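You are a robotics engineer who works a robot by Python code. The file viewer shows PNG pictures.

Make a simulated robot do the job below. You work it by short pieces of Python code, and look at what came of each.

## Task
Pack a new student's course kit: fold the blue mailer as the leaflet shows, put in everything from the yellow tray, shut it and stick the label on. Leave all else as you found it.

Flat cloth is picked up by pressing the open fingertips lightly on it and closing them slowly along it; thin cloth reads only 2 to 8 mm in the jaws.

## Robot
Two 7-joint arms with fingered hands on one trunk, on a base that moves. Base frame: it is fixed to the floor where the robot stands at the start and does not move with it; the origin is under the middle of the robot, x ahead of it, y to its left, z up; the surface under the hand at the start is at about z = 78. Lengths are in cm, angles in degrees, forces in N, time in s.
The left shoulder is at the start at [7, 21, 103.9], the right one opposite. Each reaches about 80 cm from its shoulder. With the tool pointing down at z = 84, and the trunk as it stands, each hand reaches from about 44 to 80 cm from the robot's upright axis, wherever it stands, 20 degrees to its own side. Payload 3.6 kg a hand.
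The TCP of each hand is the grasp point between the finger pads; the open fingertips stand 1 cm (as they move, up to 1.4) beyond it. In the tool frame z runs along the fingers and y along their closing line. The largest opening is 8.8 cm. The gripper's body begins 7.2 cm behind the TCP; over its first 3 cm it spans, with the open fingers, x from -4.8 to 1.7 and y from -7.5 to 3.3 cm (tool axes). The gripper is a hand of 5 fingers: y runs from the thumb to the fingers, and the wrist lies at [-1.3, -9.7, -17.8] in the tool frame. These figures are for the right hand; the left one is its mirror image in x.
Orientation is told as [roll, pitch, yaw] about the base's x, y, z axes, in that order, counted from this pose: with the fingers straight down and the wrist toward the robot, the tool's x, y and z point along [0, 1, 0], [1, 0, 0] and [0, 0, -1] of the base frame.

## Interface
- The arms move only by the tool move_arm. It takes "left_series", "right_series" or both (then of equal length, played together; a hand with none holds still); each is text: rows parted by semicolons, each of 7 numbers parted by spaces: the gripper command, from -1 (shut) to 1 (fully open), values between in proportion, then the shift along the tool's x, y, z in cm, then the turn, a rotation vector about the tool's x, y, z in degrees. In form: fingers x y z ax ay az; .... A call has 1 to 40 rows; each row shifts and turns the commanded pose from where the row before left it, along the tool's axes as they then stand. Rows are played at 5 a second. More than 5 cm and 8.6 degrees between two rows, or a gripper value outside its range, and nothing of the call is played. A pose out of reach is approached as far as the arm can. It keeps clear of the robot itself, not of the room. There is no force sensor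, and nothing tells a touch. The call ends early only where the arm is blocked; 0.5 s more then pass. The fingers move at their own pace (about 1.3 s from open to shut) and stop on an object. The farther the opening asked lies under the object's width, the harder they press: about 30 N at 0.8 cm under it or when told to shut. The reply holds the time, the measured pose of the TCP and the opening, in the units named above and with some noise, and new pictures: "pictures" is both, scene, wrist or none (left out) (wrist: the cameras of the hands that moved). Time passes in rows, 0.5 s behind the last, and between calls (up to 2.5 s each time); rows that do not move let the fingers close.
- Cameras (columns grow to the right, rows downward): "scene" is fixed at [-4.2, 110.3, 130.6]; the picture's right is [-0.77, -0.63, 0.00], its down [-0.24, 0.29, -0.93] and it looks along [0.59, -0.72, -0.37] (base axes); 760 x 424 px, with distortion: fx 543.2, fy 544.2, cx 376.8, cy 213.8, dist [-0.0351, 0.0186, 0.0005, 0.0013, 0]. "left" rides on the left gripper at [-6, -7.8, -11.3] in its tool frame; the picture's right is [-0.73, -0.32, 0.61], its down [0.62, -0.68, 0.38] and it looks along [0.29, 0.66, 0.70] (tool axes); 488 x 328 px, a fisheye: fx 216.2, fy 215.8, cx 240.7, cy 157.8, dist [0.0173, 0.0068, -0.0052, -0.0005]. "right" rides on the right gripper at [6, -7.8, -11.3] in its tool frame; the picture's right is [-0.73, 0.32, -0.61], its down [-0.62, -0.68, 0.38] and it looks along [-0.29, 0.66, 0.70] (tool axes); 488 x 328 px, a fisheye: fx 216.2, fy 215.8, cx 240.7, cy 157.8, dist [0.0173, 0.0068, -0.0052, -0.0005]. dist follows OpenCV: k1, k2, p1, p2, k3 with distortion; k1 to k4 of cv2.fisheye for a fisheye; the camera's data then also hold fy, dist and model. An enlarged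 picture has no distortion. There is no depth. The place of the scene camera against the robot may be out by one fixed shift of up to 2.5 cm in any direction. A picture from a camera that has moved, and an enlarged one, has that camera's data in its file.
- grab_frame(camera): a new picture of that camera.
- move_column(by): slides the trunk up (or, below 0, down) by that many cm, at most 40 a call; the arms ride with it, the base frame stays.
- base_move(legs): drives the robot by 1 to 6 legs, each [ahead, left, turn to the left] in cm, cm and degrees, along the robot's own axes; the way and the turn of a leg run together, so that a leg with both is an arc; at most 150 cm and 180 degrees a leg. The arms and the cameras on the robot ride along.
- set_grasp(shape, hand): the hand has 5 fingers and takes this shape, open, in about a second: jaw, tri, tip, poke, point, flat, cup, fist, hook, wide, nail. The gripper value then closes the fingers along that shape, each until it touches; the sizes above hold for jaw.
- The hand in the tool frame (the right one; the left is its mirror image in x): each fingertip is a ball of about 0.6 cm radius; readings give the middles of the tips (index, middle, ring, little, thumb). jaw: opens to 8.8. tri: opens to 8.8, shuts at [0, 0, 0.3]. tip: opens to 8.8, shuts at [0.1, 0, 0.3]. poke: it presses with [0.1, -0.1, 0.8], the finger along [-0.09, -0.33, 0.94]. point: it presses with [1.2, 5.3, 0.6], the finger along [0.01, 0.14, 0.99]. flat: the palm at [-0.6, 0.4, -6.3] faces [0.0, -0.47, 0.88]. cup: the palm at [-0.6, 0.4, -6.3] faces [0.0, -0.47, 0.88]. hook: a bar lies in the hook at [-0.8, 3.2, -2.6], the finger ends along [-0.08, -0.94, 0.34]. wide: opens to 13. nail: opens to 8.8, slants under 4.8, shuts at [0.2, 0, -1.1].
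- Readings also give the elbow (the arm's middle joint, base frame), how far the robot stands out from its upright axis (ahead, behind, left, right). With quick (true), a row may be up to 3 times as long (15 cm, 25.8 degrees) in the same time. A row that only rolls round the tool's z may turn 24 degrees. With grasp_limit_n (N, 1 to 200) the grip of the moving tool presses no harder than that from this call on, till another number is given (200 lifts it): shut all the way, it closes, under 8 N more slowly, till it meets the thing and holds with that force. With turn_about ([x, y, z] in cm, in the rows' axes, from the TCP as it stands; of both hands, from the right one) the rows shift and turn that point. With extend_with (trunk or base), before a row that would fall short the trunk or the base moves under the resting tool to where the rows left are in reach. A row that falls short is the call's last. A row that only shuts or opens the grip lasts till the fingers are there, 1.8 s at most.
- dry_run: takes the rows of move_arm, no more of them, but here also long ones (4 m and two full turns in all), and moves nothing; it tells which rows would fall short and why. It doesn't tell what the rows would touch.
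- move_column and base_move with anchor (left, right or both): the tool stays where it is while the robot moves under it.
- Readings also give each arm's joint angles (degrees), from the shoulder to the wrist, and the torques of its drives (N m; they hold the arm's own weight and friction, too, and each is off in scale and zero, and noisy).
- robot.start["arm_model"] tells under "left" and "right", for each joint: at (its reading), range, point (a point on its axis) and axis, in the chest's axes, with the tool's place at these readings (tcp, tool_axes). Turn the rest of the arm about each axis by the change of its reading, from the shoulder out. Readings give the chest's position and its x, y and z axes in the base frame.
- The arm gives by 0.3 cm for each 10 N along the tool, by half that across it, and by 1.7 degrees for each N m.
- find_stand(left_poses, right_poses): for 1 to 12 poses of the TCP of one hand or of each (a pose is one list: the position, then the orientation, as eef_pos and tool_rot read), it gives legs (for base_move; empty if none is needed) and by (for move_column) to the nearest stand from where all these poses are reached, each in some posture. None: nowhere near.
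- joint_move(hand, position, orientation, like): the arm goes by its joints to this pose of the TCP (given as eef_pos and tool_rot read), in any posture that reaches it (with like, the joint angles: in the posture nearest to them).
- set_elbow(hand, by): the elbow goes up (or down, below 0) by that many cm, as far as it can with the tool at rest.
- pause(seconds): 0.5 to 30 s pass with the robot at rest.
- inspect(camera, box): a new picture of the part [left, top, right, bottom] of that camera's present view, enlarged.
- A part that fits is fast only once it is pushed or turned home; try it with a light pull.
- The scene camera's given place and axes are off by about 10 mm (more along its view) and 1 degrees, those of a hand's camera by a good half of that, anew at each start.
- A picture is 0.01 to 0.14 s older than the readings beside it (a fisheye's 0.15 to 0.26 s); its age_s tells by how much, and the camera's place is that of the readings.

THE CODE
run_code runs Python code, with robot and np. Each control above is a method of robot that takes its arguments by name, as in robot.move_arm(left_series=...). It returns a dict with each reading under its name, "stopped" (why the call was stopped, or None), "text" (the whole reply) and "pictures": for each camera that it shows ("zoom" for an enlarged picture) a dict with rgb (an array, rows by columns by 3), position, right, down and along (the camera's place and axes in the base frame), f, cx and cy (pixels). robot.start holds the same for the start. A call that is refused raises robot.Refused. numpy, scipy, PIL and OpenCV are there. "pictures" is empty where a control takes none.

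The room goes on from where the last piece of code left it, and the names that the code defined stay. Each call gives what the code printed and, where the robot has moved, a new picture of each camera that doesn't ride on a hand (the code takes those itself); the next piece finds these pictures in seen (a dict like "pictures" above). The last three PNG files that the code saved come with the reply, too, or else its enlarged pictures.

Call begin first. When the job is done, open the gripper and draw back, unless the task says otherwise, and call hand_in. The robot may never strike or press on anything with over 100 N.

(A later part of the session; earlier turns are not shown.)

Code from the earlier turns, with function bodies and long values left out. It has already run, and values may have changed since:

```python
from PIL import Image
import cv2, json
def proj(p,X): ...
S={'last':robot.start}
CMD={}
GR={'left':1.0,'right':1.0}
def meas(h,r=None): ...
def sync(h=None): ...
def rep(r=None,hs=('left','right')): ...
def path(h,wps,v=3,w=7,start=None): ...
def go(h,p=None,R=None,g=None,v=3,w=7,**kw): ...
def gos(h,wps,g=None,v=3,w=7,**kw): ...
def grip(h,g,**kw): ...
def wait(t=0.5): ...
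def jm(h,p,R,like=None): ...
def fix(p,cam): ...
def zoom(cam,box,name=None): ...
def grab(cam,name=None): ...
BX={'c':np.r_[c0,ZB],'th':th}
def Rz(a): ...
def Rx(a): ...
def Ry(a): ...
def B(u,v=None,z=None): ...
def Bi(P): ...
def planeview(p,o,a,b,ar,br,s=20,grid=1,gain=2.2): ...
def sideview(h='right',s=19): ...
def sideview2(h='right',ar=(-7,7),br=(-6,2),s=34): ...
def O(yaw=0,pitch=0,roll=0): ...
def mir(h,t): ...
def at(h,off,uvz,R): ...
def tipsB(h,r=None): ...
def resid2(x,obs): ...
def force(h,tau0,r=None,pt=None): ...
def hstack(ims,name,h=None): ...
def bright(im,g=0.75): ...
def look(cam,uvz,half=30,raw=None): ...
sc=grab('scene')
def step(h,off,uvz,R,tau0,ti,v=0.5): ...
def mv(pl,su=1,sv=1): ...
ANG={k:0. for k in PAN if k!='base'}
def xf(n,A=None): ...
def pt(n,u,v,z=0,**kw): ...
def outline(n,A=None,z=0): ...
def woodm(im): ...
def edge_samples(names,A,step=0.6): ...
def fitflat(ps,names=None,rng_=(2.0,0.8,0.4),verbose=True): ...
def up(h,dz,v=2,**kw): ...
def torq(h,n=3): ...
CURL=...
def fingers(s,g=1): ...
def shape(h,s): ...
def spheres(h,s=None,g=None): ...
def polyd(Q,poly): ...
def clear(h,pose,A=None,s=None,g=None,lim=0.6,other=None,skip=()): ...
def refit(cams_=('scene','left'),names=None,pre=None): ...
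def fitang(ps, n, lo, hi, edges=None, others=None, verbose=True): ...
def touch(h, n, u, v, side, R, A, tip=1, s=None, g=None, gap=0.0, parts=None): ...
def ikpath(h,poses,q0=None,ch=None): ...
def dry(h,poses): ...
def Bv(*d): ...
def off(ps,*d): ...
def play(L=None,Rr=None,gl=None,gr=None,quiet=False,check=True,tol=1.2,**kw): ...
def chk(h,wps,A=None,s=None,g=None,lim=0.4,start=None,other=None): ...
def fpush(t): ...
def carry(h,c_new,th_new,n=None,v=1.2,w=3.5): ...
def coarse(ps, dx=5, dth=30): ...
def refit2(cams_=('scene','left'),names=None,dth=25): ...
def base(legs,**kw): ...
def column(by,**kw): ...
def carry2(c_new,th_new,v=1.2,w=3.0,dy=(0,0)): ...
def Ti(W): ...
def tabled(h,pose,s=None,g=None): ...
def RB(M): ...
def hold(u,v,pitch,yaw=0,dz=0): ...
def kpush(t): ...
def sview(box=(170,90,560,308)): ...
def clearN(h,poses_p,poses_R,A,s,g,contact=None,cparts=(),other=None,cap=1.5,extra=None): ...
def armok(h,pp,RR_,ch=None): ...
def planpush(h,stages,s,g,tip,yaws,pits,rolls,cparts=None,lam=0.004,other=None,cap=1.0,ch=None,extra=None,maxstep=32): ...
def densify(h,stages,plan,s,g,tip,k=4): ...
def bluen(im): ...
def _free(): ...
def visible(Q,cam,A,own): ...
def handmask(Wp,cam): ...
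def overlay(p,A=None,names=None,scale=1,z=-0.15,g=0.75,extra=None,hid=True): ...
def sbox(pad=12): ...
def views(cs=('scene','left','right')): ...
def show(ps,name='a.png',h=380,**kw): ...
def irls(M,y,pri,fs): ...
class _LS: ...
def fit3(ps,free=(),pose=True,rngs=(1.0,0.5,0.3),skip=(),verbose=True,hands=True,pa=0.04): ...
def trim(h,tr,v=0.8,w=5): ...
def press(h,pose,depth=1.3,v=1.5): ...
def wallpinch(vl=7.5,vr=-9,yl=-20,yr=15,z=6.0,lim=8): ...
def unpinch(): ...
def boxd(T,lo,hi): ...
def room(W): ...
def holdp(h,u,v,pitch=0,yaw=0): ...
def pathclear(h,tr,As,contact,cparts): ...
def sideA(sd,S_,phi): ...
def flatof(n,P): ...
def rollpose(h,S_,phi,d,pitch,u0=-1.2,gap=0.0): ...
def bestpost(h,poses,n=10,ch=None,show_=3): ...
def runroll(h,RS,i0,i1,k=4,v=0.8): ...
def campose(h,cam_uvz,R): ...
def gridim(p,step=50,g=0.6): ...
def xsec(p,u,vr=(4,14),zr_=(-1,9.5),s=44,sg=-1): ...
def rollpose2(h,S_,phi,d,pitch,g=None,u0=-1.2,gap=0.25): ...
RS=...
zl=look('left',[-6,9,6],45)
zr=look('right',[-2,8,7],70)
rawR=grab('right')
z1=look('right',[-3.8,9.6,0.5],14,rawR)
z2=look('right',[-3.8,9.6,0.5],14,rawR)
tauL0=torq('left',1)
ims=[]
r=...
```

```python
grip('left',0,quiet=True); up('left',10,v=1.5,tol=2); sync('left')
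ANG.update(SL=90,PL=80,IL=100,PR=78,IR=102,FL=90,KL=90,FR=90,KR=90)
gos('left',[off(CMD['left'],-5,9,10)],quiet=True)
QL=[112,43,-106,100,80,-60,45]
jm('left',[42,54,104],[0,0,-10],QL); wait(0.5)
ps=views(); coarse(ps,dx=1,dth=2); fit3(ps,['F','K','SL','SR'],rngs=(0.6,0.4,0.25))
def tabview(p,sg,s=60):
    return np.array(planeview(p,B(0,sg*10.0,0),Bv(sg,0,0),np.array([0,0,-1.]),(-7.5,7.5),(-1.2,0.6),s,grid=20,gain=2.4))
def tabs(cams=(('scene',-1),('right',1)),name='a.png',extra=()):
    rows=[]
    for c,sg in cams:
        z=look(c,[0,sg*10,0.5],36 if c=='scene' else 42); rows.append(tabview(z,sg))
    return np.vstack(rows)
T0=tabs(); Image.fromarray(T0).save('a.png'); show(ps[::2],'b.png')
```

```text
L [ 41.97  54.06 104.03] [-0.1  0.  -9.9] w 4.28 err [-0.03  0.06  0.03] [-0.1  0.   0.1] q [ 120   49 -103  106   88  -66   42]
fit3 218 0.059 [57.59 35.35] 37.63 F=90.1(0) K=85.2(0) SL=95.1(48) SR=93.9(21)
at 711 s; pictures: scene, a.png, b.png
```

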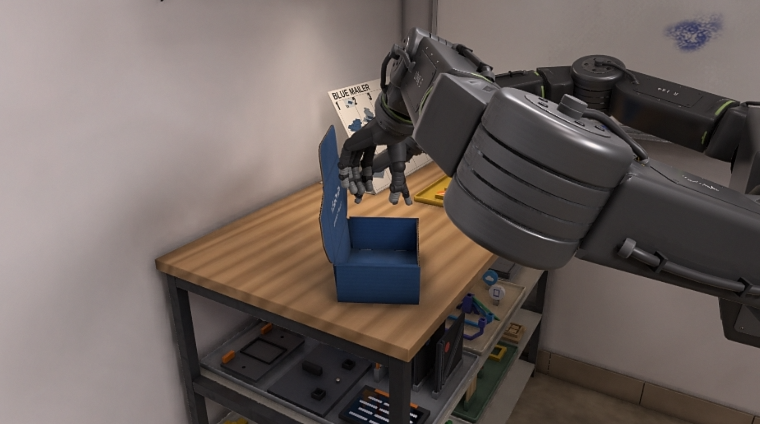

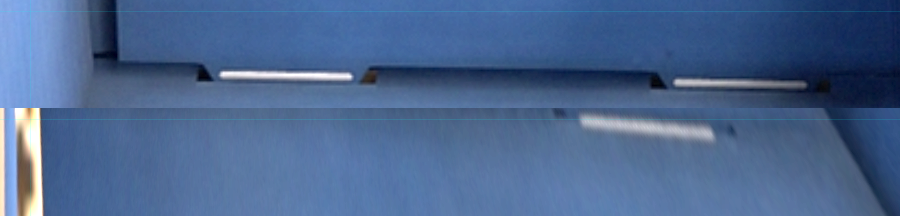

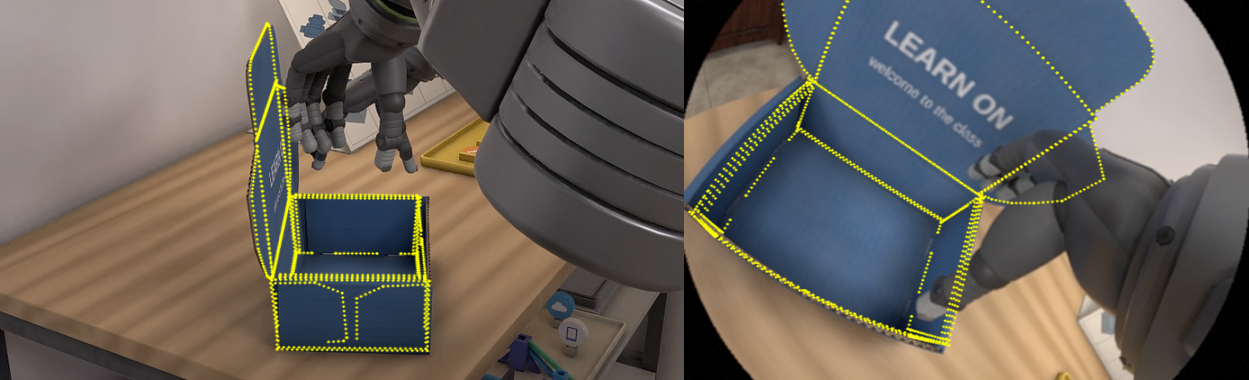

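```python
FREE=[(n,q+(nr*0.08 if c else 0),nr,False) for n,q,nr,c in _free() if not (n in('FL','FR','KL','KR'))]
ANG.update(SL=90,SR=90,F=90,K=85,lid=0)
BX['c']=np.array([57.3,35.0,78.3]); BX['th']=36
for it in range(2): fit3(ps,['F','K','lid'],rngs=(0.9,0.6,0.3))
show(ps)
```

```text
fit3 640 0.077 [56.99 35.39] 36.21 F=90.0(0) K=82.9(3) lid=3.6(8)
fit3 639 0.078 [56.99 35.39] 36.25 F=90.0(0) K=82.7(3) lid=4.0(7)
at 711 s; pictures: a.png
```

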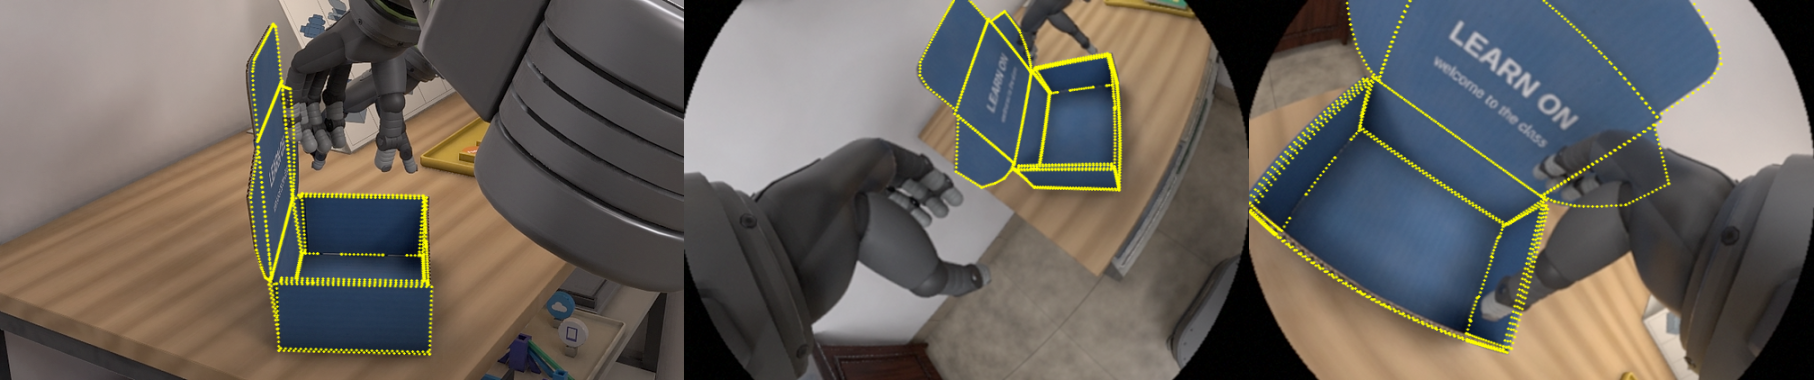

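```python
ANG.update(K=84,lid=2)
gos('right',[(B(-2,-10,17),O(0))],quiet=True)
shape('right','fist'); r=wait(0.5); print(r['right_fingertips'])
gos('left',[([45,66,92],[0,0,0])],quiet=True)
p,R=meas('right'); uv=proj(sc,p+R@[0,0,-3])[0]
z=zoom('scene',[uv[0]-64,max(0,uv[1]-36),uv[0]+64,max(0,uv[1]-36)+72])
planeview(z,p+R@[-0.9,0,0],-R[:,1],R[:,2],(-7,7),(-9,2),34,gain=1.8).save('a.png')
```

```text
[[0.52, -0.41, -4.74], [-0.81, -0.62, -4.81], [-2.06, -0.89, -5.14], [-3.15, -0.86, -5.63], [1.53, 1.46, -1.63]]
at 716 s; pictures: scene, a.png
```

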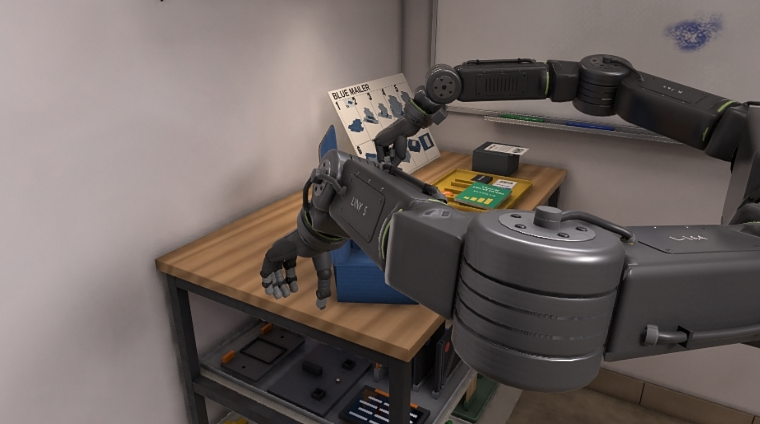

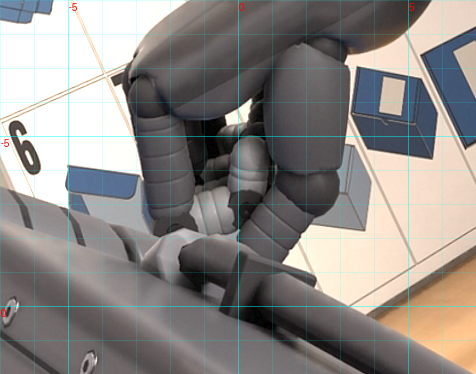

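```python
_fing=fingers
def fingers(s,g=1):
    if s=='fist': return np.array([[[0.55,2.4,-2.7],[0.55,0.1,-2.7],[0.52,-0.41,-4.7]],[[-0.85,2.5,-2.6],[-0.85,0.2,-2.4],[-0.8,-0.6,-4.8]],CURL[1],CURL[2],[[1.2,-2.2,-3.7],[1.5,-0.2,-1.7],[1.53,1.46,-1.63]]])
    return _fing(s,g)
gos('left',[([42,56,104],[0,0,-10])],quiet=True)
ps=views(); fit3(ps,[],rngs=(0.5,0.3))
KN=[0.55,2.4,-2.7]
Rp=O(0,10)
p1=at('right',KN,[0.5,-10.2,7.55+0.68],Rp); print(clear('right',p1))
gos('right',[off(p1,0,0,4),off(p1,0,0,0.8)],v=1.5); tauR0=torq('right',1)
rows=[tabview(look('scene',[0,-10,0.5],36),-1)]
dz=0.8
for i in range(12):
    dz-=0.45; gos('right',[off(p1,0,0,dz)],v=0.5,quiet=True,tol=4)
    p,R=meas('right'); kn=p+R@KN; f=force('right',tauR0,pt=kn); print(round(dz,2),Bi(kn),Rz(-BX['th'])@f)
    if f[2]>42: break
wait(1); rows.append(tabview(look('scene',[0,-10,0.5],36),-1))
gos('right',[off(p1,0,0,3)],v=0.8,quiet=True,tol=4); wait(1); rows.append(tabview(look('scene',[0,-10,0.5],36),-1))
Image.fromarray(np.vstack(rows)).save('a.png')
```

```text
fit3 700 0.082 [56.98 35.47] 36.12 
IR/idx1:0.1 IR/idx2:0.1 IR/idx3:0.5 IR/thb2:0.2 IR/thb3:0.2 PR/idx1:0.1 PR/idx2:0.1 PR/idx3:0.5 PR/mid1:0.4 PR/mid2:0.4 PR/thb2:0.2 PR/thb3:0.2 SR/idx1:0.4 SR/idx2:0.4 SR/mid1:0.4 SR/mid2:0.4 | other 27.4 cam-idx3 | zmin 7.0 thb3
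R [61.74 25.24 85.05] [-0.2  9.9 36.1] w 0.0 err [ 0.31 -0.17 -0.04] [-0.1 -0.2  0. ] q [  94   19 -110   44  109  -53   -6]
0.35 [  0.6  -10.26   8.6 ] [-0.46  0.27  0.36]
-0.1 [  0.55 -10.39   8.18] [-0.6  -0.13  0.45]
-0.55 [  0.68 -10.26   7.86] [-0.85  0.13  2.58]
-1.0 [  0.72 -10.25   7.82] [-0.02  0.63  9.42]
-1.45 [  0.77 -10.31   7.56] [-1.2   1.2  12.47]
-1.9 [  0.77 -10.32   7.56] [-2.98  0.52 20.37]
-2.35 [  0.73 -10.37   7.57] [-3.1   0.51 27.83]
-2.8 [  0.73 -10.23   7.54] [-3.85  0.82 35.98]
-3.25 [  0.71 -10.24   7.55] [-5.85  0.77 42.99]
at 732 s; pictures: scene, a.png
```

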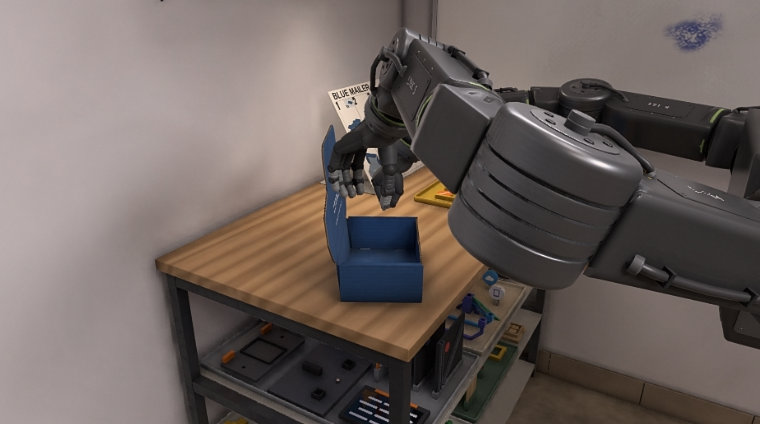

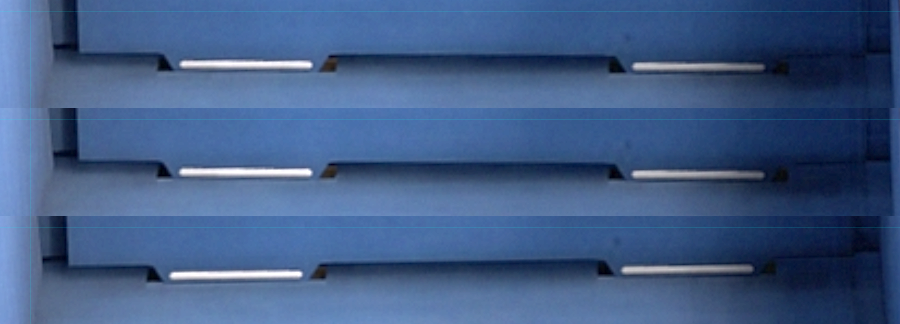

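```python
gos('right',[(B(0,-14,15),O(25)),(B(2,-20,9),O(45))],quiet=True); wait(0.7)
ps=views(); fit3(ps,['K'],rngs=(0.5,0.3))
rows=[]
for c,sg in (('scene',-1),('right',1)):
    z=look(c,[0,sg*10,0.5],36 if c=='scene' else 38); rows.append(tabview(z,sg))
z=look('right',[3.8,10,0.3],11); z2=look('right',[-3.8,10,0.3],11)
Image.fromarray(np.vstack(rows)).save('a.png'); hstack([bright(z['rgb'],0.5),bright(z2['rgb'],0.5),overlay(ps[2],scale=1.3)],'b.png',380)
```

```text
Traceback (most recent call last):
  File "code103", line 2, in <module>
    gos('right',[(B(0,-14,15),O(25)),(B(2,-20,9),O(45))],quiet=True); wait(0.7)
    ~~~^^^^^^^^^^^^^^^^^^^^^^^^^^^^^^^^^^^^^^^^^^^^^^^^^^^^^^^^^^^^^
  File "code6", line 57, in gos
    return play(L=t,gl=g,**kw) if h=='left' else play(Rr=t,gr=g,**kw)
                                                 ~~~~^^^^^^^^^^^^^^^^
  File "code32", line 15, in play
    if 'every row is in reach' not in t: raise RuntimeError('DRY: '+t[:450])
                                         ^^^^^^^^^^^^^^^^^^^^^^^^^^^^^^^^^^^
RuntimeError: DRY: right hand would fall short: row 3, 4, 5, 6, 7 (row 3: the arm is stretched; short by 0.8 cm and 3.0 degrees; no clear posture reaches the last pose from here; it does with the base 20.0 cm ahead and 0.0 to the left; with extend_with the robot looks for a place from which the rows are in reach)
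right fingertips at the last pose, as now bent (base frame): [[70.0, 20.1, 92.2], [71.2, 19.7, 92.2], [72.5, 19.3, 92.6], [73.5, 19.1, 93.0], [69.2, 22.2,
at 732 s; pictures: scene
```

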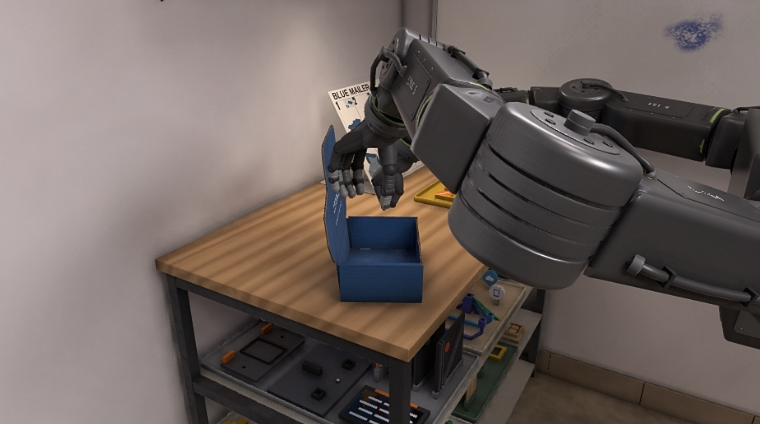

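```python
gos('left',[([46,60,102],[0,0,-10])],quiet=True)
base([[8,-4,0]],anchor='both')
gos('right',[(B(-1,-14,15),O(25)),(B(0,-20,9),O(40))],quiet=True); wait(0.7)
ps=views(); fit3(ps,['K'],rngs=(0.5,0.3))
rows=[]
for c,sg in (('scene',-1),('right',1)):
    z=look(c,[0,sg*10,0.5],36 if c=='scene' else 38); rows.append(tabview(z,sg))
z=look('right',[3.8,10,0.3],11); z2=look('right',[-3.8,10,0.3],11)
Image.fromarray(np.vstack(rows)).save('a.png'); hstack([bright(z['rgb'],0.5),bright(z2['rgb'],0.5),overlay(ps[2],scale=1.3)],'b.png',380)
```

```text
base [-1.64, 28.18, 7.9] [-0.86, 28.24, 107.91] None
fit3 528 0.103 [57.02 35.07] 37.43 K=83.7(6)
at 740 s; pictures: scene, a.png, b.png
```

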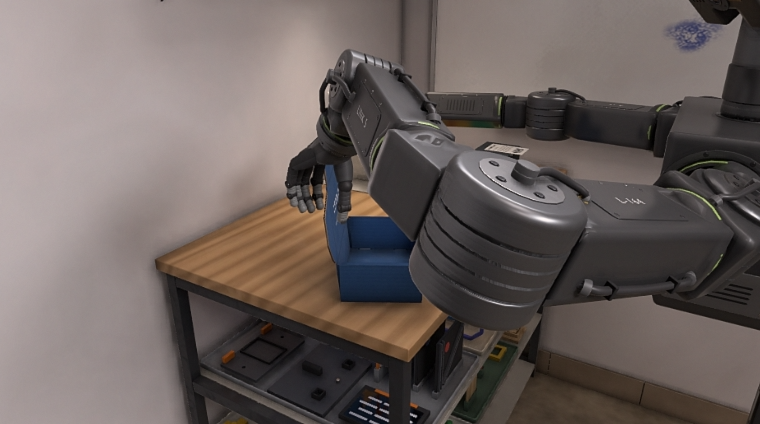

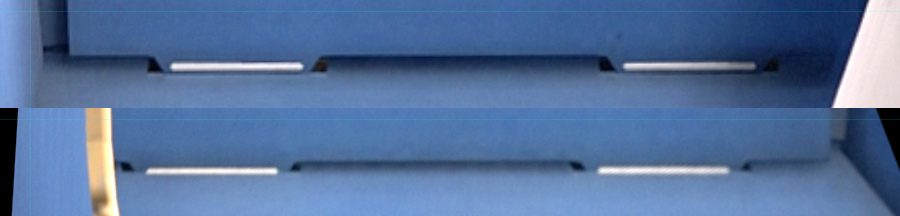

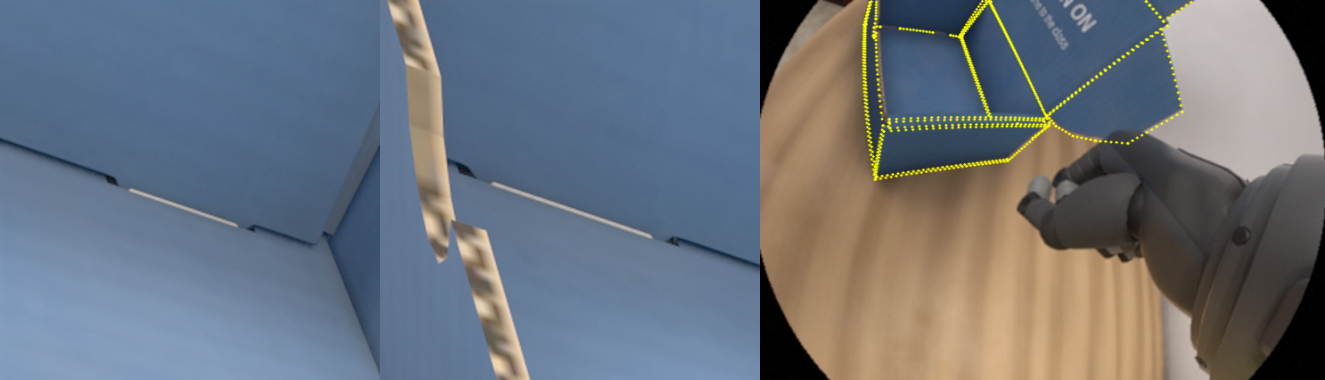

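```python
gos('right',[(B(-1,-16,15),O(25))],quiet=True)
gos('left',[([36,66,110],[0,-10,0])],quiet=True)
shape('right','tip')
KN=[-0.85,2.7,-2.3]
def spinepress(h,fmax,u=0.8,vv=10.05,yaw=25,pitch=12,cam='scene'):
    sg=-1 if h=='right' else 1
    p1=at(h,KN,[u,sg*vv,7.35+0.68],O(-sg*yaw,pitch)); print(clear(h,p1,lim=0.5))
    gos(h,[off(p1,0,0,4),off(p1,0,0,0.8)],v=1.5,quiet=True); t0_=torq(h,1)
    e=Bi(meas(h)[0])-Bi(CMD[h][0]); p1=off(p1,-e[0],-e[1],0)
    tv=lambda: tabview(look(cam,[0,sg*10,0.5],36),sg)
    rows=[tv()]; dz=0.4
    for i in range(12):
        dz-=0.5; gos(h,[off(p1,0,0,dz)],v=0.5,quiet=True,tol=4.5)
        p,R=meas(h); kn=p+R@mir(h,KN); f=force(h,t0_,pt=kn); print(round(dz,2),Bi(kn),Rz(-BX['th'])@f,S['last'][h+'_fingertips'][1])
        if f[2]>fmax: break
    wait(1); rows.append(tv())
    gos(h,[off(p1,0,0,4)],v=0.8,quiet=True,tol=4); wait(1); rows.append(tv())
    Image.fromarray(np.vstack(rows)).save('a.png')
spinepress('right',38)
```

```text
IR/mid1:-0.1 IR/mid2:-0.1 PR/mid1:-0.1 PR/mid2:-0.1 SR/mid1:0.3 SR/mid2:0.3 | other 44.0 cam-idx3 | zmin 4.8 idx3
-0.1 [  0.93 -10.22   7.86] [-0.89  0.63  1.67] [-0.76, -0.31, -4.09]
-0.6 [  1.07 -10.21   7.95] [-1.07  1.04  9.48] [-0.76, -0.31, -4.09]
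-1.1 [  1.08 -10.03   7.86] [-2.93  0.86 18.46] [-0.66, -0.42, -4.02]
-1.6 [  1.05 -10.09   7.86] [-5.25 -0.33 27.12] [-0.72, -0.32, -4.04]
-2.1 [  0.92 -10.19   7.89] [-2.87 -2.59 35.48] [-0.76, -0.23, -4.0]
-2.6 [  0.99 -10.13   7.91] [-4.87 -2.83 44.74] [-0.76, -0.23, -4.0]
at 759 s; pictures: scene, a.png
```

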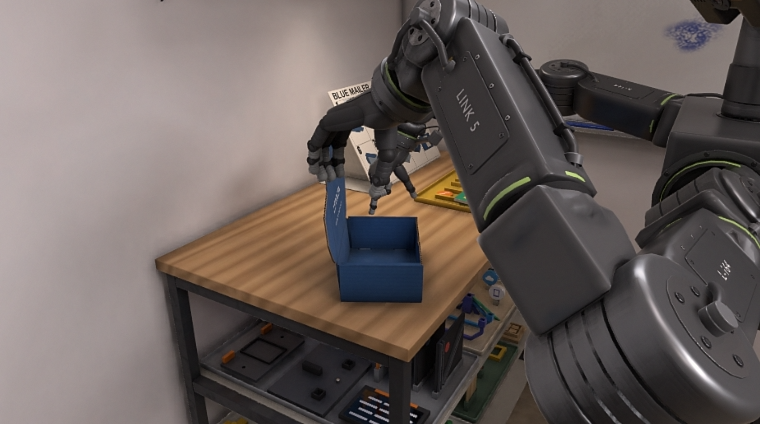

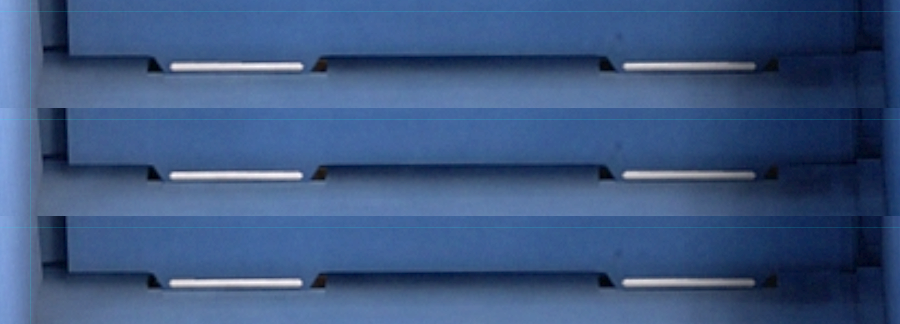

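```python
ps=views(); fit3(ps,[],rngs=(0.4,0.25))
p1=at('right',KN,[2.2,-10.0,7.2+0.68],O(20,12)); print(clear('right',p1,lim=0.5,other=CMD['left']))
for s_ in ('point','poke'):
  for uu in (-4.5,-2):
    st=[(dict(ANG),'IR',uu,-24.9,-1)]*2
    print(s_,uu,end=' '); pl_=planpush('left',st,s_,1,0,range(-130,-9,10),(-55,-40,-25,-10),(-45,-30,-15,0,15,30),other=p1,extra=room,cparts=['idx3'])
Image.new('RGB',(8,8)).save('a.png')
```

```text
fit3 601 0.073 [57.   35.01] 37.93 
IR/mid1:-0.2 IR/mid2:-0.2 IR/mid3:0.4 PR/mid1:-0.2 PR/mid2:-0.2 PR/mid3:0.4 PR/thb3:0.4 SR/mid1:0.2 SR/mid2:0.2 SR/mid3:0.4 SR/thb3:0.4 | other 42.7 cam-idx3 | zmin 4.7 idx3
point -4.5 [-120  -10   15]c0.3a13 [-120  -10   15]c0.3a13
point -2 [-80 -10 -15]c0.3a18 [-80 -10 -15]c0.3a18
poke -4.5 [-40 -10 -30]c-0.4a27 [-40 -10 -30]c-0.4a27
poke -2 [-10 -10 -15]c0.0a18 [-10 -10 -15]c0.0a18
at 761 s; pictures: a.png
```

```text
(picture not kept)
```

```python
p1=at('right',KN,[3.0,-10.0,7.2+0.68],O(20,12)); print(clear('right',p1,lim=0.5))
gos('right',[off(p1,0,0,4),off(p1,0,0,0.8)],v=1.5,quiet=True); tauR0=torq('right',1)
e=Bi(meas('right')[0])-Bi(CMD['right'][0]); p1=off(p1,-e[0],-e[1],0)
gos('right',[off(p1,0,0,-1.5)],v=0.5,quiet=True,tol=4); print(force('right',tauR0))
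shape('left','point')
st=[(dict(ANG),'IR',-2.3,-24.9,-1)]*2
pl_=planpush('left',st,'point',1,0,range(-100,-59,10),(-25,-18,-10),(-22,-15,-8,0),other=meas('right'),extra=room,cparts=['idx3'])
q0=pl_[0]; ap=[off(q0,-1,9,20),off(q0,0,2.5,10),off(q0,0,2.0,0),off(q0,0,0.5,0)]; chk('left',ap,other=meas('right')); print(dry('left',ap)[:200])
Image.new('RGB',(8,8)).save('a.png')
```

```text
IR/mid1:-0.2 IR/mid2:-0.2 IR/mid3:0.4 KR/mid1:0.2 KR/mid2:0.3 PR/mid1:-0.2 PR/mid2:-0.2 PR/mid3:0.4 PR/thb3:0.4 SR/mid1:0.2 SR/mid2:0.2 SR/mid3:0.4 SR/thb3:0.4 | other 42.4 cam-idx3 | zmin 4.7 idx3
[ 0.11  0.01 14.11]
[-90 -18  -8]c0.3a16 [-90 -18  -8]c0.3a16
chk left {'PL': (-0.3, 'wrist', 0.97), 'IL': (-0.3, 'wrist', 0.97), 'FL': (0.4, 'cam', 0.97), 'KL': (0.3, 'wrist', 0.97), 'SL': (0.1, 'wrist', 0.97)} other (2.0, 'idx3', 'thb1') z (0.8, 'idx3')
every row is in reach
left fingertips at the last pose, as now bent (base frame): [[60.8, 26.5, 79.3], [58.6, 33.7, 81.8], [59.5, 34.7, 82.0], [60.2, 35.4, 82.1], [58.8, 29.1, 80.6]]
at 770 s; pictures: scene, a.png
```

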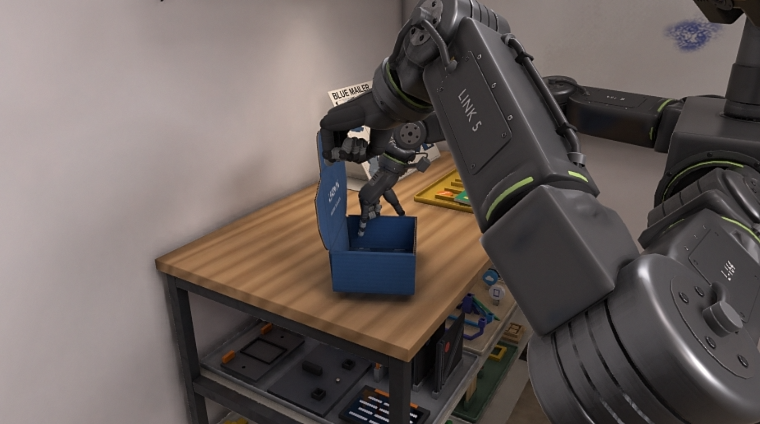

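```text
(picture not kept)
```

```python
a=bright(look('scene',[0,0,4],50)['rgb']); p,R=meas('right'); print(Bi(p+R@KN))
gos('right',[off(p1,0,0,0.8)],v=0.25,quiet=True,tol=4); gos('right',[off(p1,-1,0,8)],v=1.5,quiet=True); wait(1)
ps=views(); coarse(ps,dx=1.5,dth=3); fit3(ps,['K'],rngs=(0.8,0.5,0.3)); fit3(ps,['K'],rngs=(0.5,0.3))
hstack([a,overlay(ps[0]),overlay(ps[2],scale=1.3)],'a.png',340)
Image.fromarray(tabview(look('scene',[0,-10,0.5],36),-1)).save('b.png')
```

```text
[ 3.09 -9.88  7.19]
fit3 566 0.092 [58.97 35.66] 33.06 K=83.9(10)
fit3 734 0.058 [58.6  35.35] 30.38 K=83.6(14)
at 780 s; pictures: scene, a.png, b.png
```

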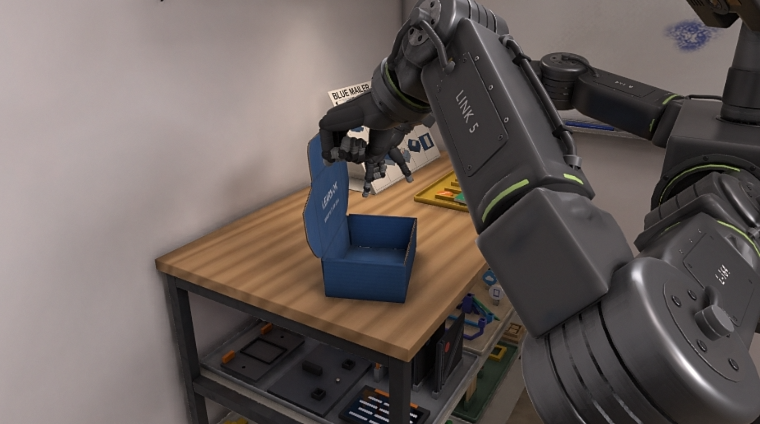

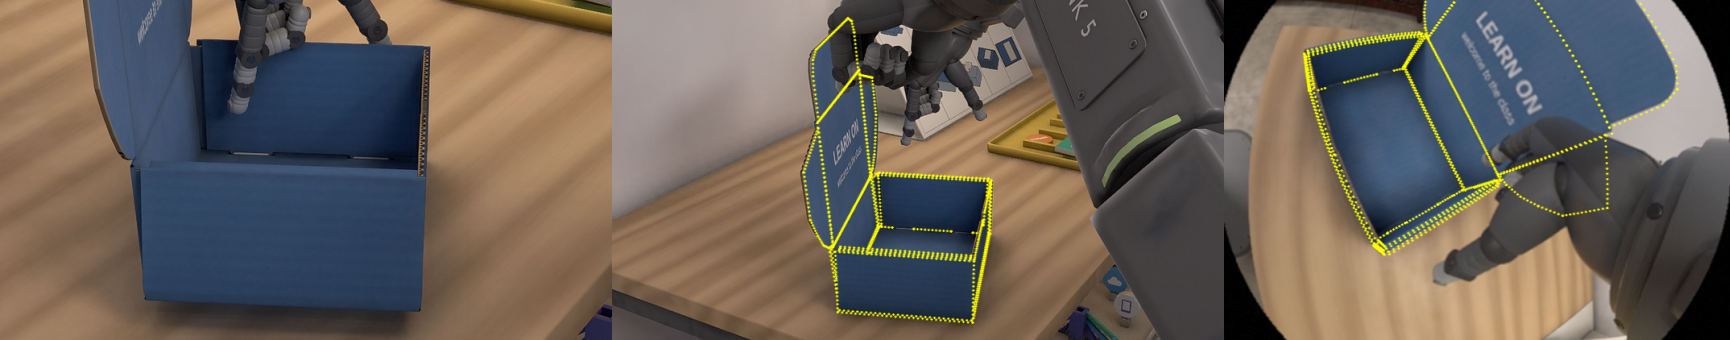

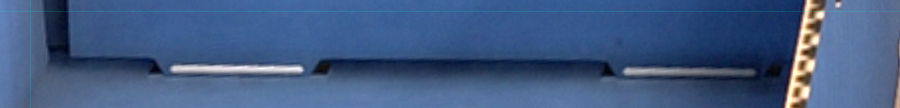

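```python
gos('right',[off(CMD['right'],-4,-4,3)],quiet=True)
def campose(h,cam_uvz,R): return (B(cam_uvz)-R@mir(h,[6,-7.8,-11.3]),R)
pz=campose('left',[-17,10.5,19],O(-25,-15)); pz2=campose('right',[-17,-10.5,19],O(15,-15)); chk('left',[off(pz,0,4,8),pz]); chk('right',[pz2])
gos('left',[off(pz,0,4,8),pz],quiet=True); gos('right',[pz2],quiet=True); wait(1)
zl=look('left',[-6.9,10.4,7],18); zr=look('right',[-6.9,-10.4,7],18)
hstack([xsec(zl,-6.9,(8.5,12.5),(4.5,8.5),110,1),xsec(zr,-6.9,(8.5,12.5),(4.5,8.5),110,-1)],'a.png')
```

```text
chk left {} other (19.0, 'idx3', 'idx3') z (11.2, 'idx3')
chk right {} other (44.7, 'cam', 'idx3') z (8.4, 'thb3')
at 791 s; pictures: scene, a.png
```

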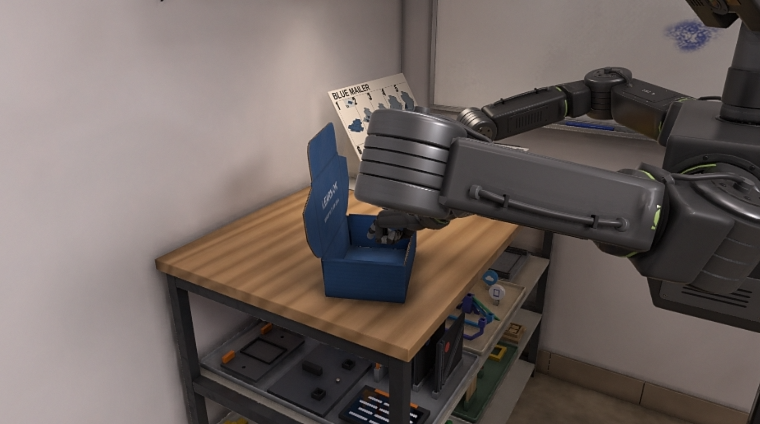

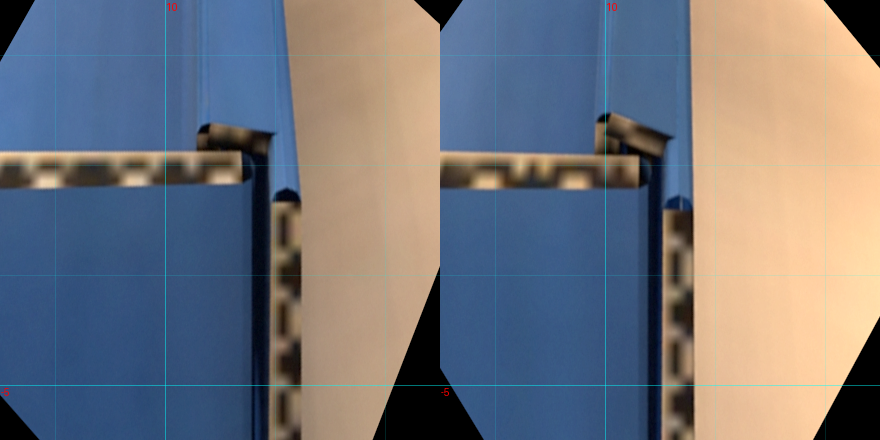

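```python
play(L=path('left',[off(CMD['left'],0,2,5)]),Rr=path('right',[off(CMD['right'],0,0,5)]),quiet=True)
shape('left','tip')
play(L=[CMD['left']],Rr=[CMD['right']],gl=-0.3,gr=-0.3,quiet=True)
ps=views(); fit3(ps,['F'],rngs=(0.5,0.3))
wallpinch(vl=7,vr=-7,yl=-30,yr=20,z=6.3)
carry2([55.5,27],-6,dy=(8,5))
unpinch()
ps=views(); coarse(ps[:2],dx=1.5,dth=3); fit3(ps,['F','K']); fit3(ps,['F','K','lid'],rngs=(0.5,0.3)); show(ps[:2])
```

```text
fit3 1007 0.062 [58.53 35.5 ] 30.01 F=89.2(204)
chk right {} other (6.2, 'cam', 'cam') z (5.7, 'idx3')
chk left {} other (6.2, 'cam', 'cam') z (5.7, 'idx3')
0.24 0.01 [[-6.65  6.64  6.03]
 [-7.77  7.4   6.14]] [[-6.93 -6.93  5.87]
 [-8.26 -7.31  5.9 ]]
L [49.02 34.69 84.59] [  0.4   0.  -27.9] w 0.2 err [-0.02 -0.03 -0.01] [ 0.4 -0.2  0.1] q [ 105   25 -118  108   60  -43   65]
R [47.56 20.73 84.75] [ 0.3 -0.4 18.7] w 0.01 err [-0.02 -0.06  0.15] [ 0.4 -0.3 -0.3] q [ 100   52 -113  128   47  -62   79]
fit3 150 0.109 [68.98 19.12] 72.21 F=92.5(13) K=83.9(13)
fit3 157 0.097 [69.3  19.05] 71.84 F=91.9(11) K=82.1(15) lid=5.4(10)
at 809 s; pictures: scene, a.png
```

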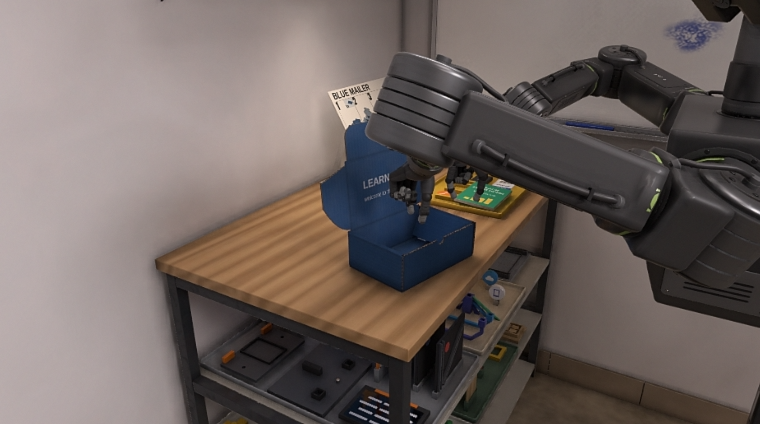

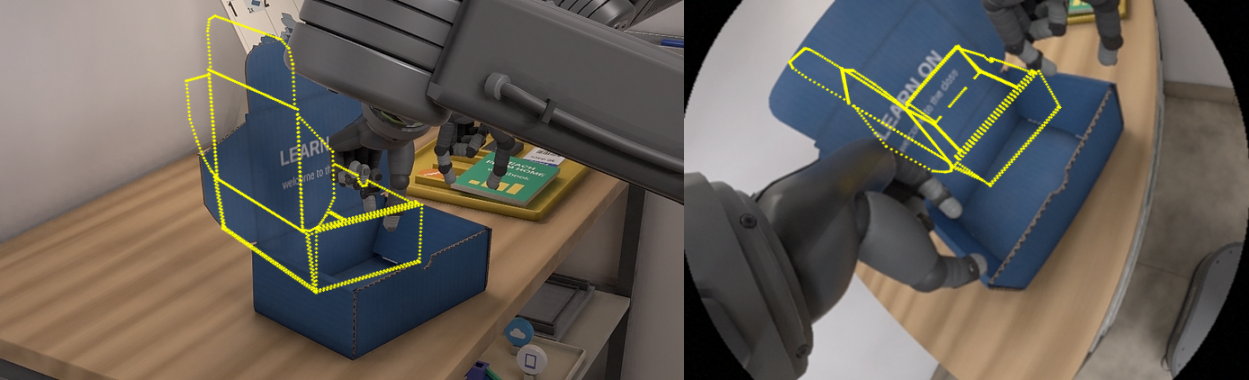

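```python
BX['c']=np.array([55.5,27,78.3]); BX['th']=-6; ANG.update(F=89,K=84,lid=2)
fit3(ps,[],rngs=(1,0.6,0.3)); fit3(ps,['F','K','lid'],rngs=(0.5,0.3))
hstack([bright(look('scene',[2,-8,3],36)['rgb'],0.6)[:,150:620],bright(look('left',[0,-10,3],45)['rgb'],0.6),overlay(ps[1],scale=1.3)],'a.png',420)
```

```text
fit3 904 0.066 [55.49 26.77] -6.34 
fit3 902 0.061 [55.5  26.76] -6.36 F=88.7(315) K=86.0(2) lid=-1.4(10)
at 809 s; pictures: a.png
```

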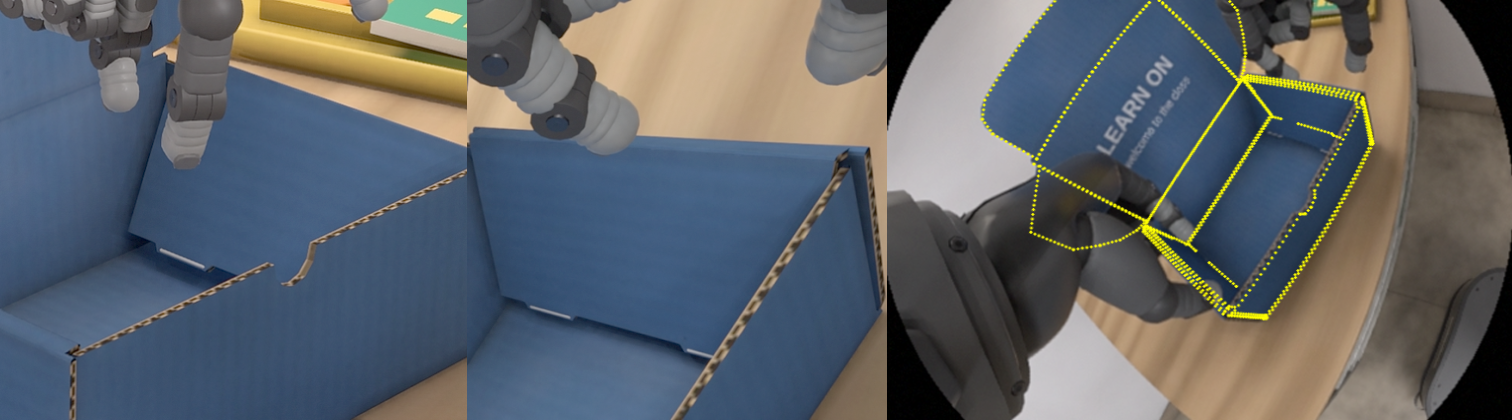

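```python
ANG.update(PR=62,IR=98,lid=0,K=85)
gos('left',[(B(1,6,14),O(-5))],quiet=True)
grip('right',0,quiet=True)
pp=(B(-0.9,-10.45,5.75),O(90,4)); print(clear('right',pp,lim=0.5))
ap=[off(pp,0,-1,10),off(pp,0,0,0.7)]; chk('right',ap); print(dry('right',ap)[:300]); res=bestpost('right',ap)
Image.new('RGB',(8,8)).save('a.png')
```

```text
IR/mid2:-0.2 IR/mid3:-0.2 IR/ring2:0.4 IR/ring3:0.4 PR/mid2:-0.2 PR/mid3:-0.2 PR/ring2:0.4 PR/ring3:0.4 SR/mid2:0.4 SR/mid3:0.4 | other 12.0 mid1-idx3 | zmin 5.0 idx3
chk right {} other (5.1, 'palm', 'cam') z (5.7, 'idx3')
every row is in reach
right fingertips at the last pose, as now bent (base frame): [[53.7, 19.1, 84.1], [54.1, 16.2, 88.7], [55.5, 15.8, 89.3], [56.4, 15.7, 90.0], [53.1, 13.5, 84.6]]
  err 0.0 margin 18 q6min 53 [ 104.   54. -101.   94.  -61.   64.  138.] [ 32. -12. 112.] [  95.   52. -105.   93.  -65.   53.  135.]
  err 0.0 margin 18 q6min 53 [ 103.   54. -100.   94.  -61.   64.  138.] [ 32. -12. 112.] [  95.   52. -105.   93.  -65.   53.  135.]
  err 0.0 margin 15 q6min 57 [ 99.  54. -95.  94. 116. -66. -40.] [ 32. -12. 111.] [ 87.  53. -95.  93. 110. -57. -43.]
at 811 s; pictures: scene, a.png
```

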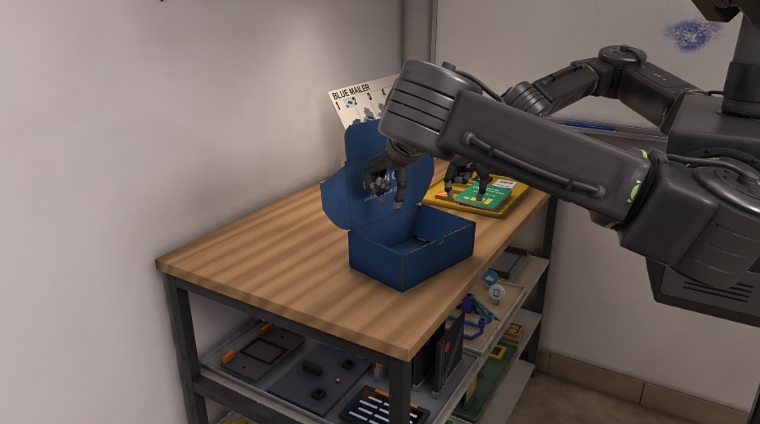

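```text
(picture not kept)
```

```python
gos('right',ap,v=2); tauR0=torq('right',1)
e=Bi(meas('right')[0])-Bi(CMD['right'][0]); pp=off(pp,-e[0],-e[1],0)
rawL=grab('left')
def tv2(sg=-1,cam='left',raw=None):
    return np.hstack([cv2.resize(bright(look('scene',[3.8,sg*9.8,0.3],36)['rgb'][151:271,290:470],0.5),(450,300),interpolation=cv2.INTER_CUBIC),cv2.resize(bright(look(cam,[-3.8,sg*9.8,0.3],13,raw)['rgb'],0.5),(300,300))])
def st_(h='right',t0_=None):
    r=S['last']; p,R=meas(h); print(r[h+'_gripper_width'],Bi(p),Rz(-BX['th'])@force(h,t0_ if t0_ is not None else tauR0,pt=p+R@[0,0,-1.6]),tipsB(h)[[0,4]].ravel())
rows=[]
gos('right',[off(pp,0,0,-0.4)],v=0.5,quiet=True,tol=4); st_()
grip('right',-1,quiet=True,grasp_limit_n=18,tol=4); wait(1); st_(); rows.append(tv2(raw=rawL))
gos('right',[off(pp,0,0,-1.6)],v=0.5,quiet=True,tol=4); wait(0.5); st_(); rows.append(tv2(raw=rawL))
Image.fromarray(np.hstack(rows)).save('a.png')
```

```text
R [53.36 16.33 84.72] [-0.1  3.8 83.3] w 4.27 err [-0.09 -0.15 -0.03] [ 0.2 -0.1 -0.3] q [  94   54 -102   94  114  -55  -44]
4.27 [ -0.72 -10.54   5.52] [-0.48 -0.28  3.14] [ -0.62  -7.91   4.94  -0.72 -13.44   5.43]
1.25 [ -0.77 -10.52   5.43] [-0.15 -0.32  0.44] [ -1.05  -9.55   5.17  -0.92 -11.14   5.45]
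1.29 [ -0.89 -10.45   5.01] [-4.85 -3.21 20.51] [ -0.95  -9.57   4.89  -0.79 -11.04   4.92]
at 821 s; pictures: scene, a.png
```

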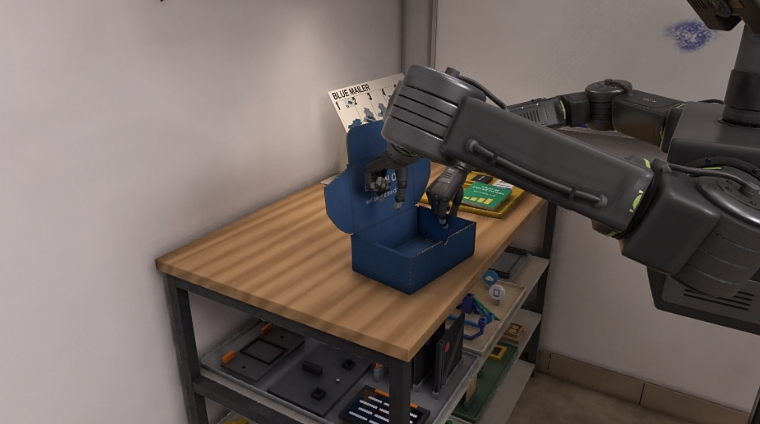

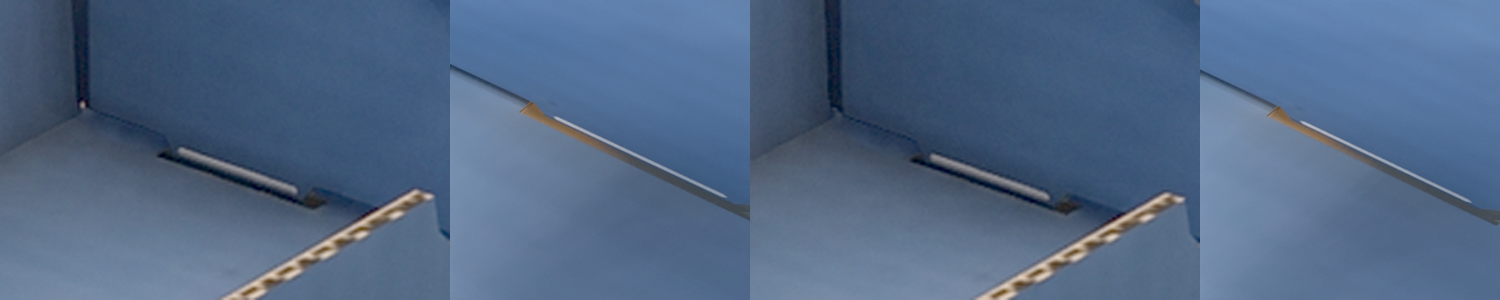

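```python
rows=[]
grip('right',-1,quiet=True,grasp_limit_n=12,tol=4); wait(1); st_()
dz=-1.6
for i in range(8):
    dz-=0.5; gos('right',[off(pp,0,0,dz)],v=0.5,quiet=True,tol=5); st_()
    p,R=meas('right'); f=force('right',tauR0,pt=p+R@[0,0,-1.6])
    if i==2: rows.append(tv2(raw=rawL))
    if f[2]>56: break
wait(1); rows.append(tv2(raw=rawL)); print(S['last']['right_fingertips'],S['last']['right_joint torques']); rep(hs=('right',))
Image.fromarray(np.hstack(rows)).save('a.png')
hstack([bright(look('left',[-2,-10,6],45,rawL)['rgb'],0.6),bright(look('scene',[0,-10,6],36)['rgb'],0.6)],'b.png',400)
```

```text
1.35 [ -0.83 -10.3    4.89] [-3.43 -0.89 16.54] [ -0.98  -9.37   4.67  -0.83 -11.09   4.83]
1.38 [ -0.79 -10.35   4.79] [-2.08 -1.59 24.53] [ -0.84  -9.5    4.71  -0.71 -11.13   4.68]
1.33 [ -0.88 -10.26   4.66] [-0.36 -1.52 31.24] [ -0.93  -9.42   4.58  -0.86 -11.17   4.52]
1.29 [ -0.87 -10.3    4.35] [-0.35 -1.67 36.71] [ -1.    -9.7    4.25  -0.74 -11.31   4.19]
1.21 [ -0.89 -10.2    3.87] [ 0.23 -6.09 35.59] [ -1.08  -9.78   3.87  -0.82 -11.54   3.71]
1.42 [ -0.74 -10.42   2.96] [ 2.53 -7.52 30.79] [ -1.05 -10.07   3.05  -0.66 -11.88   2.76]
1.46 [ -0.59 -10.48   2.92] [ 1.54 -8.9  36.01] [ -0.89 -10.14   3.01  -0.54 -11.91   2.77]
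1.51 [ -0.66 -10.37   2.74] [  2.99 -11.36  44.86] [ -0.96 -10.02   2.83  -0.7  -11.78   2.61]
NOTE ['stopped in row 1 (right hand): the arm was blocked; the commanded pose is now the measured one']
R [54.17 16.58 81.11] [-2.1  4.3 84.2] w 1.42 err [ 0.63 -0.04  2.66] [-0.5 -2.1  0.7] q [  87   52 -101   92  110  -50  -47]
STOPPED stopped in row 1 (right hand): the arm was blocked; the commanded pose is now the measured one
Traceback (most recent call last):
  File "code114", line 6, in <module>
    dz-=0.5; gos('right',[off(pp,0,0,dz)],v=0.5,quiet=True,tol=5); st_()
             ~~~^^^^^^^^^^^^^^^^^^^^^^^^^^^^^^^^^^^^^^^^^^^^^^^^^
  File "code6", line 57, in gos
    return play(L=t,gl=g,**kw) if h=='left' else play(Rr=t,gr=g,**kw)
                                                 ~~~~^^^^^^^^^^^^^^^^
  File "code32", line 25, in play
    raise RuntimeError('stopped/short')
RuntimeError: stopped/short
at 828 s; pictures: scene, 1399_zoom.png, 1400_zoom.png
```

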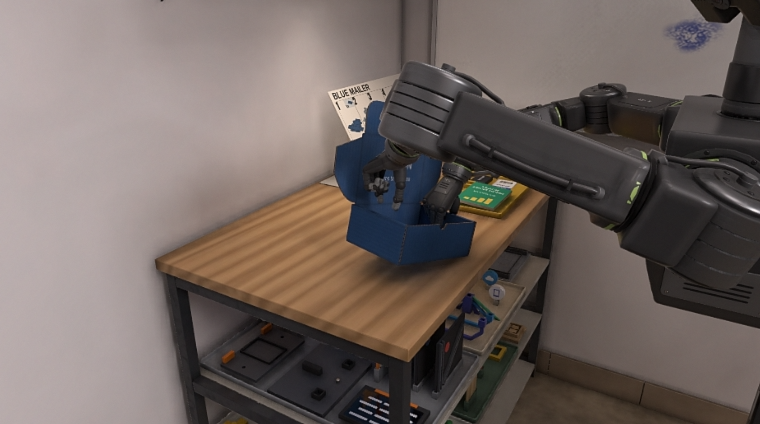

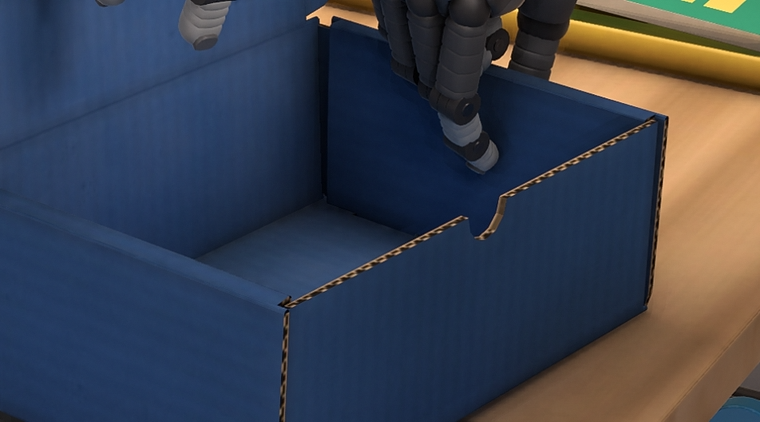

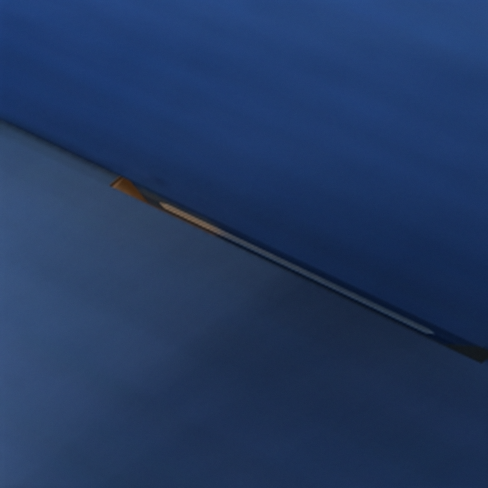

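```python
def rotabout(ps_,piv,M):
    W=B(piv); Mw=RB(M); return (W+Mw@(ps_[0]-W),Mw@ps_[1])
c0_=CMD['right']
gos('right',[rotabout(c0_,[0,-10.95,-0.3],Rx(-a)) for a in (3,6,9,12)],v=0.4,w=1.5,quiet=True,tol=3); wait(0.5); st_()
hstack([overlay(sbox()),overlay(grab('left'),scale=1.3)],'a.png',380)
```

```text
1.43 [-0.12 -9.51  2.83] [ 2.28  0.77 11.12] [ -0.41  -8.98   2.66  -0.12 -10.66   3.05]
at 831 s; pictures: scene, a.png
```

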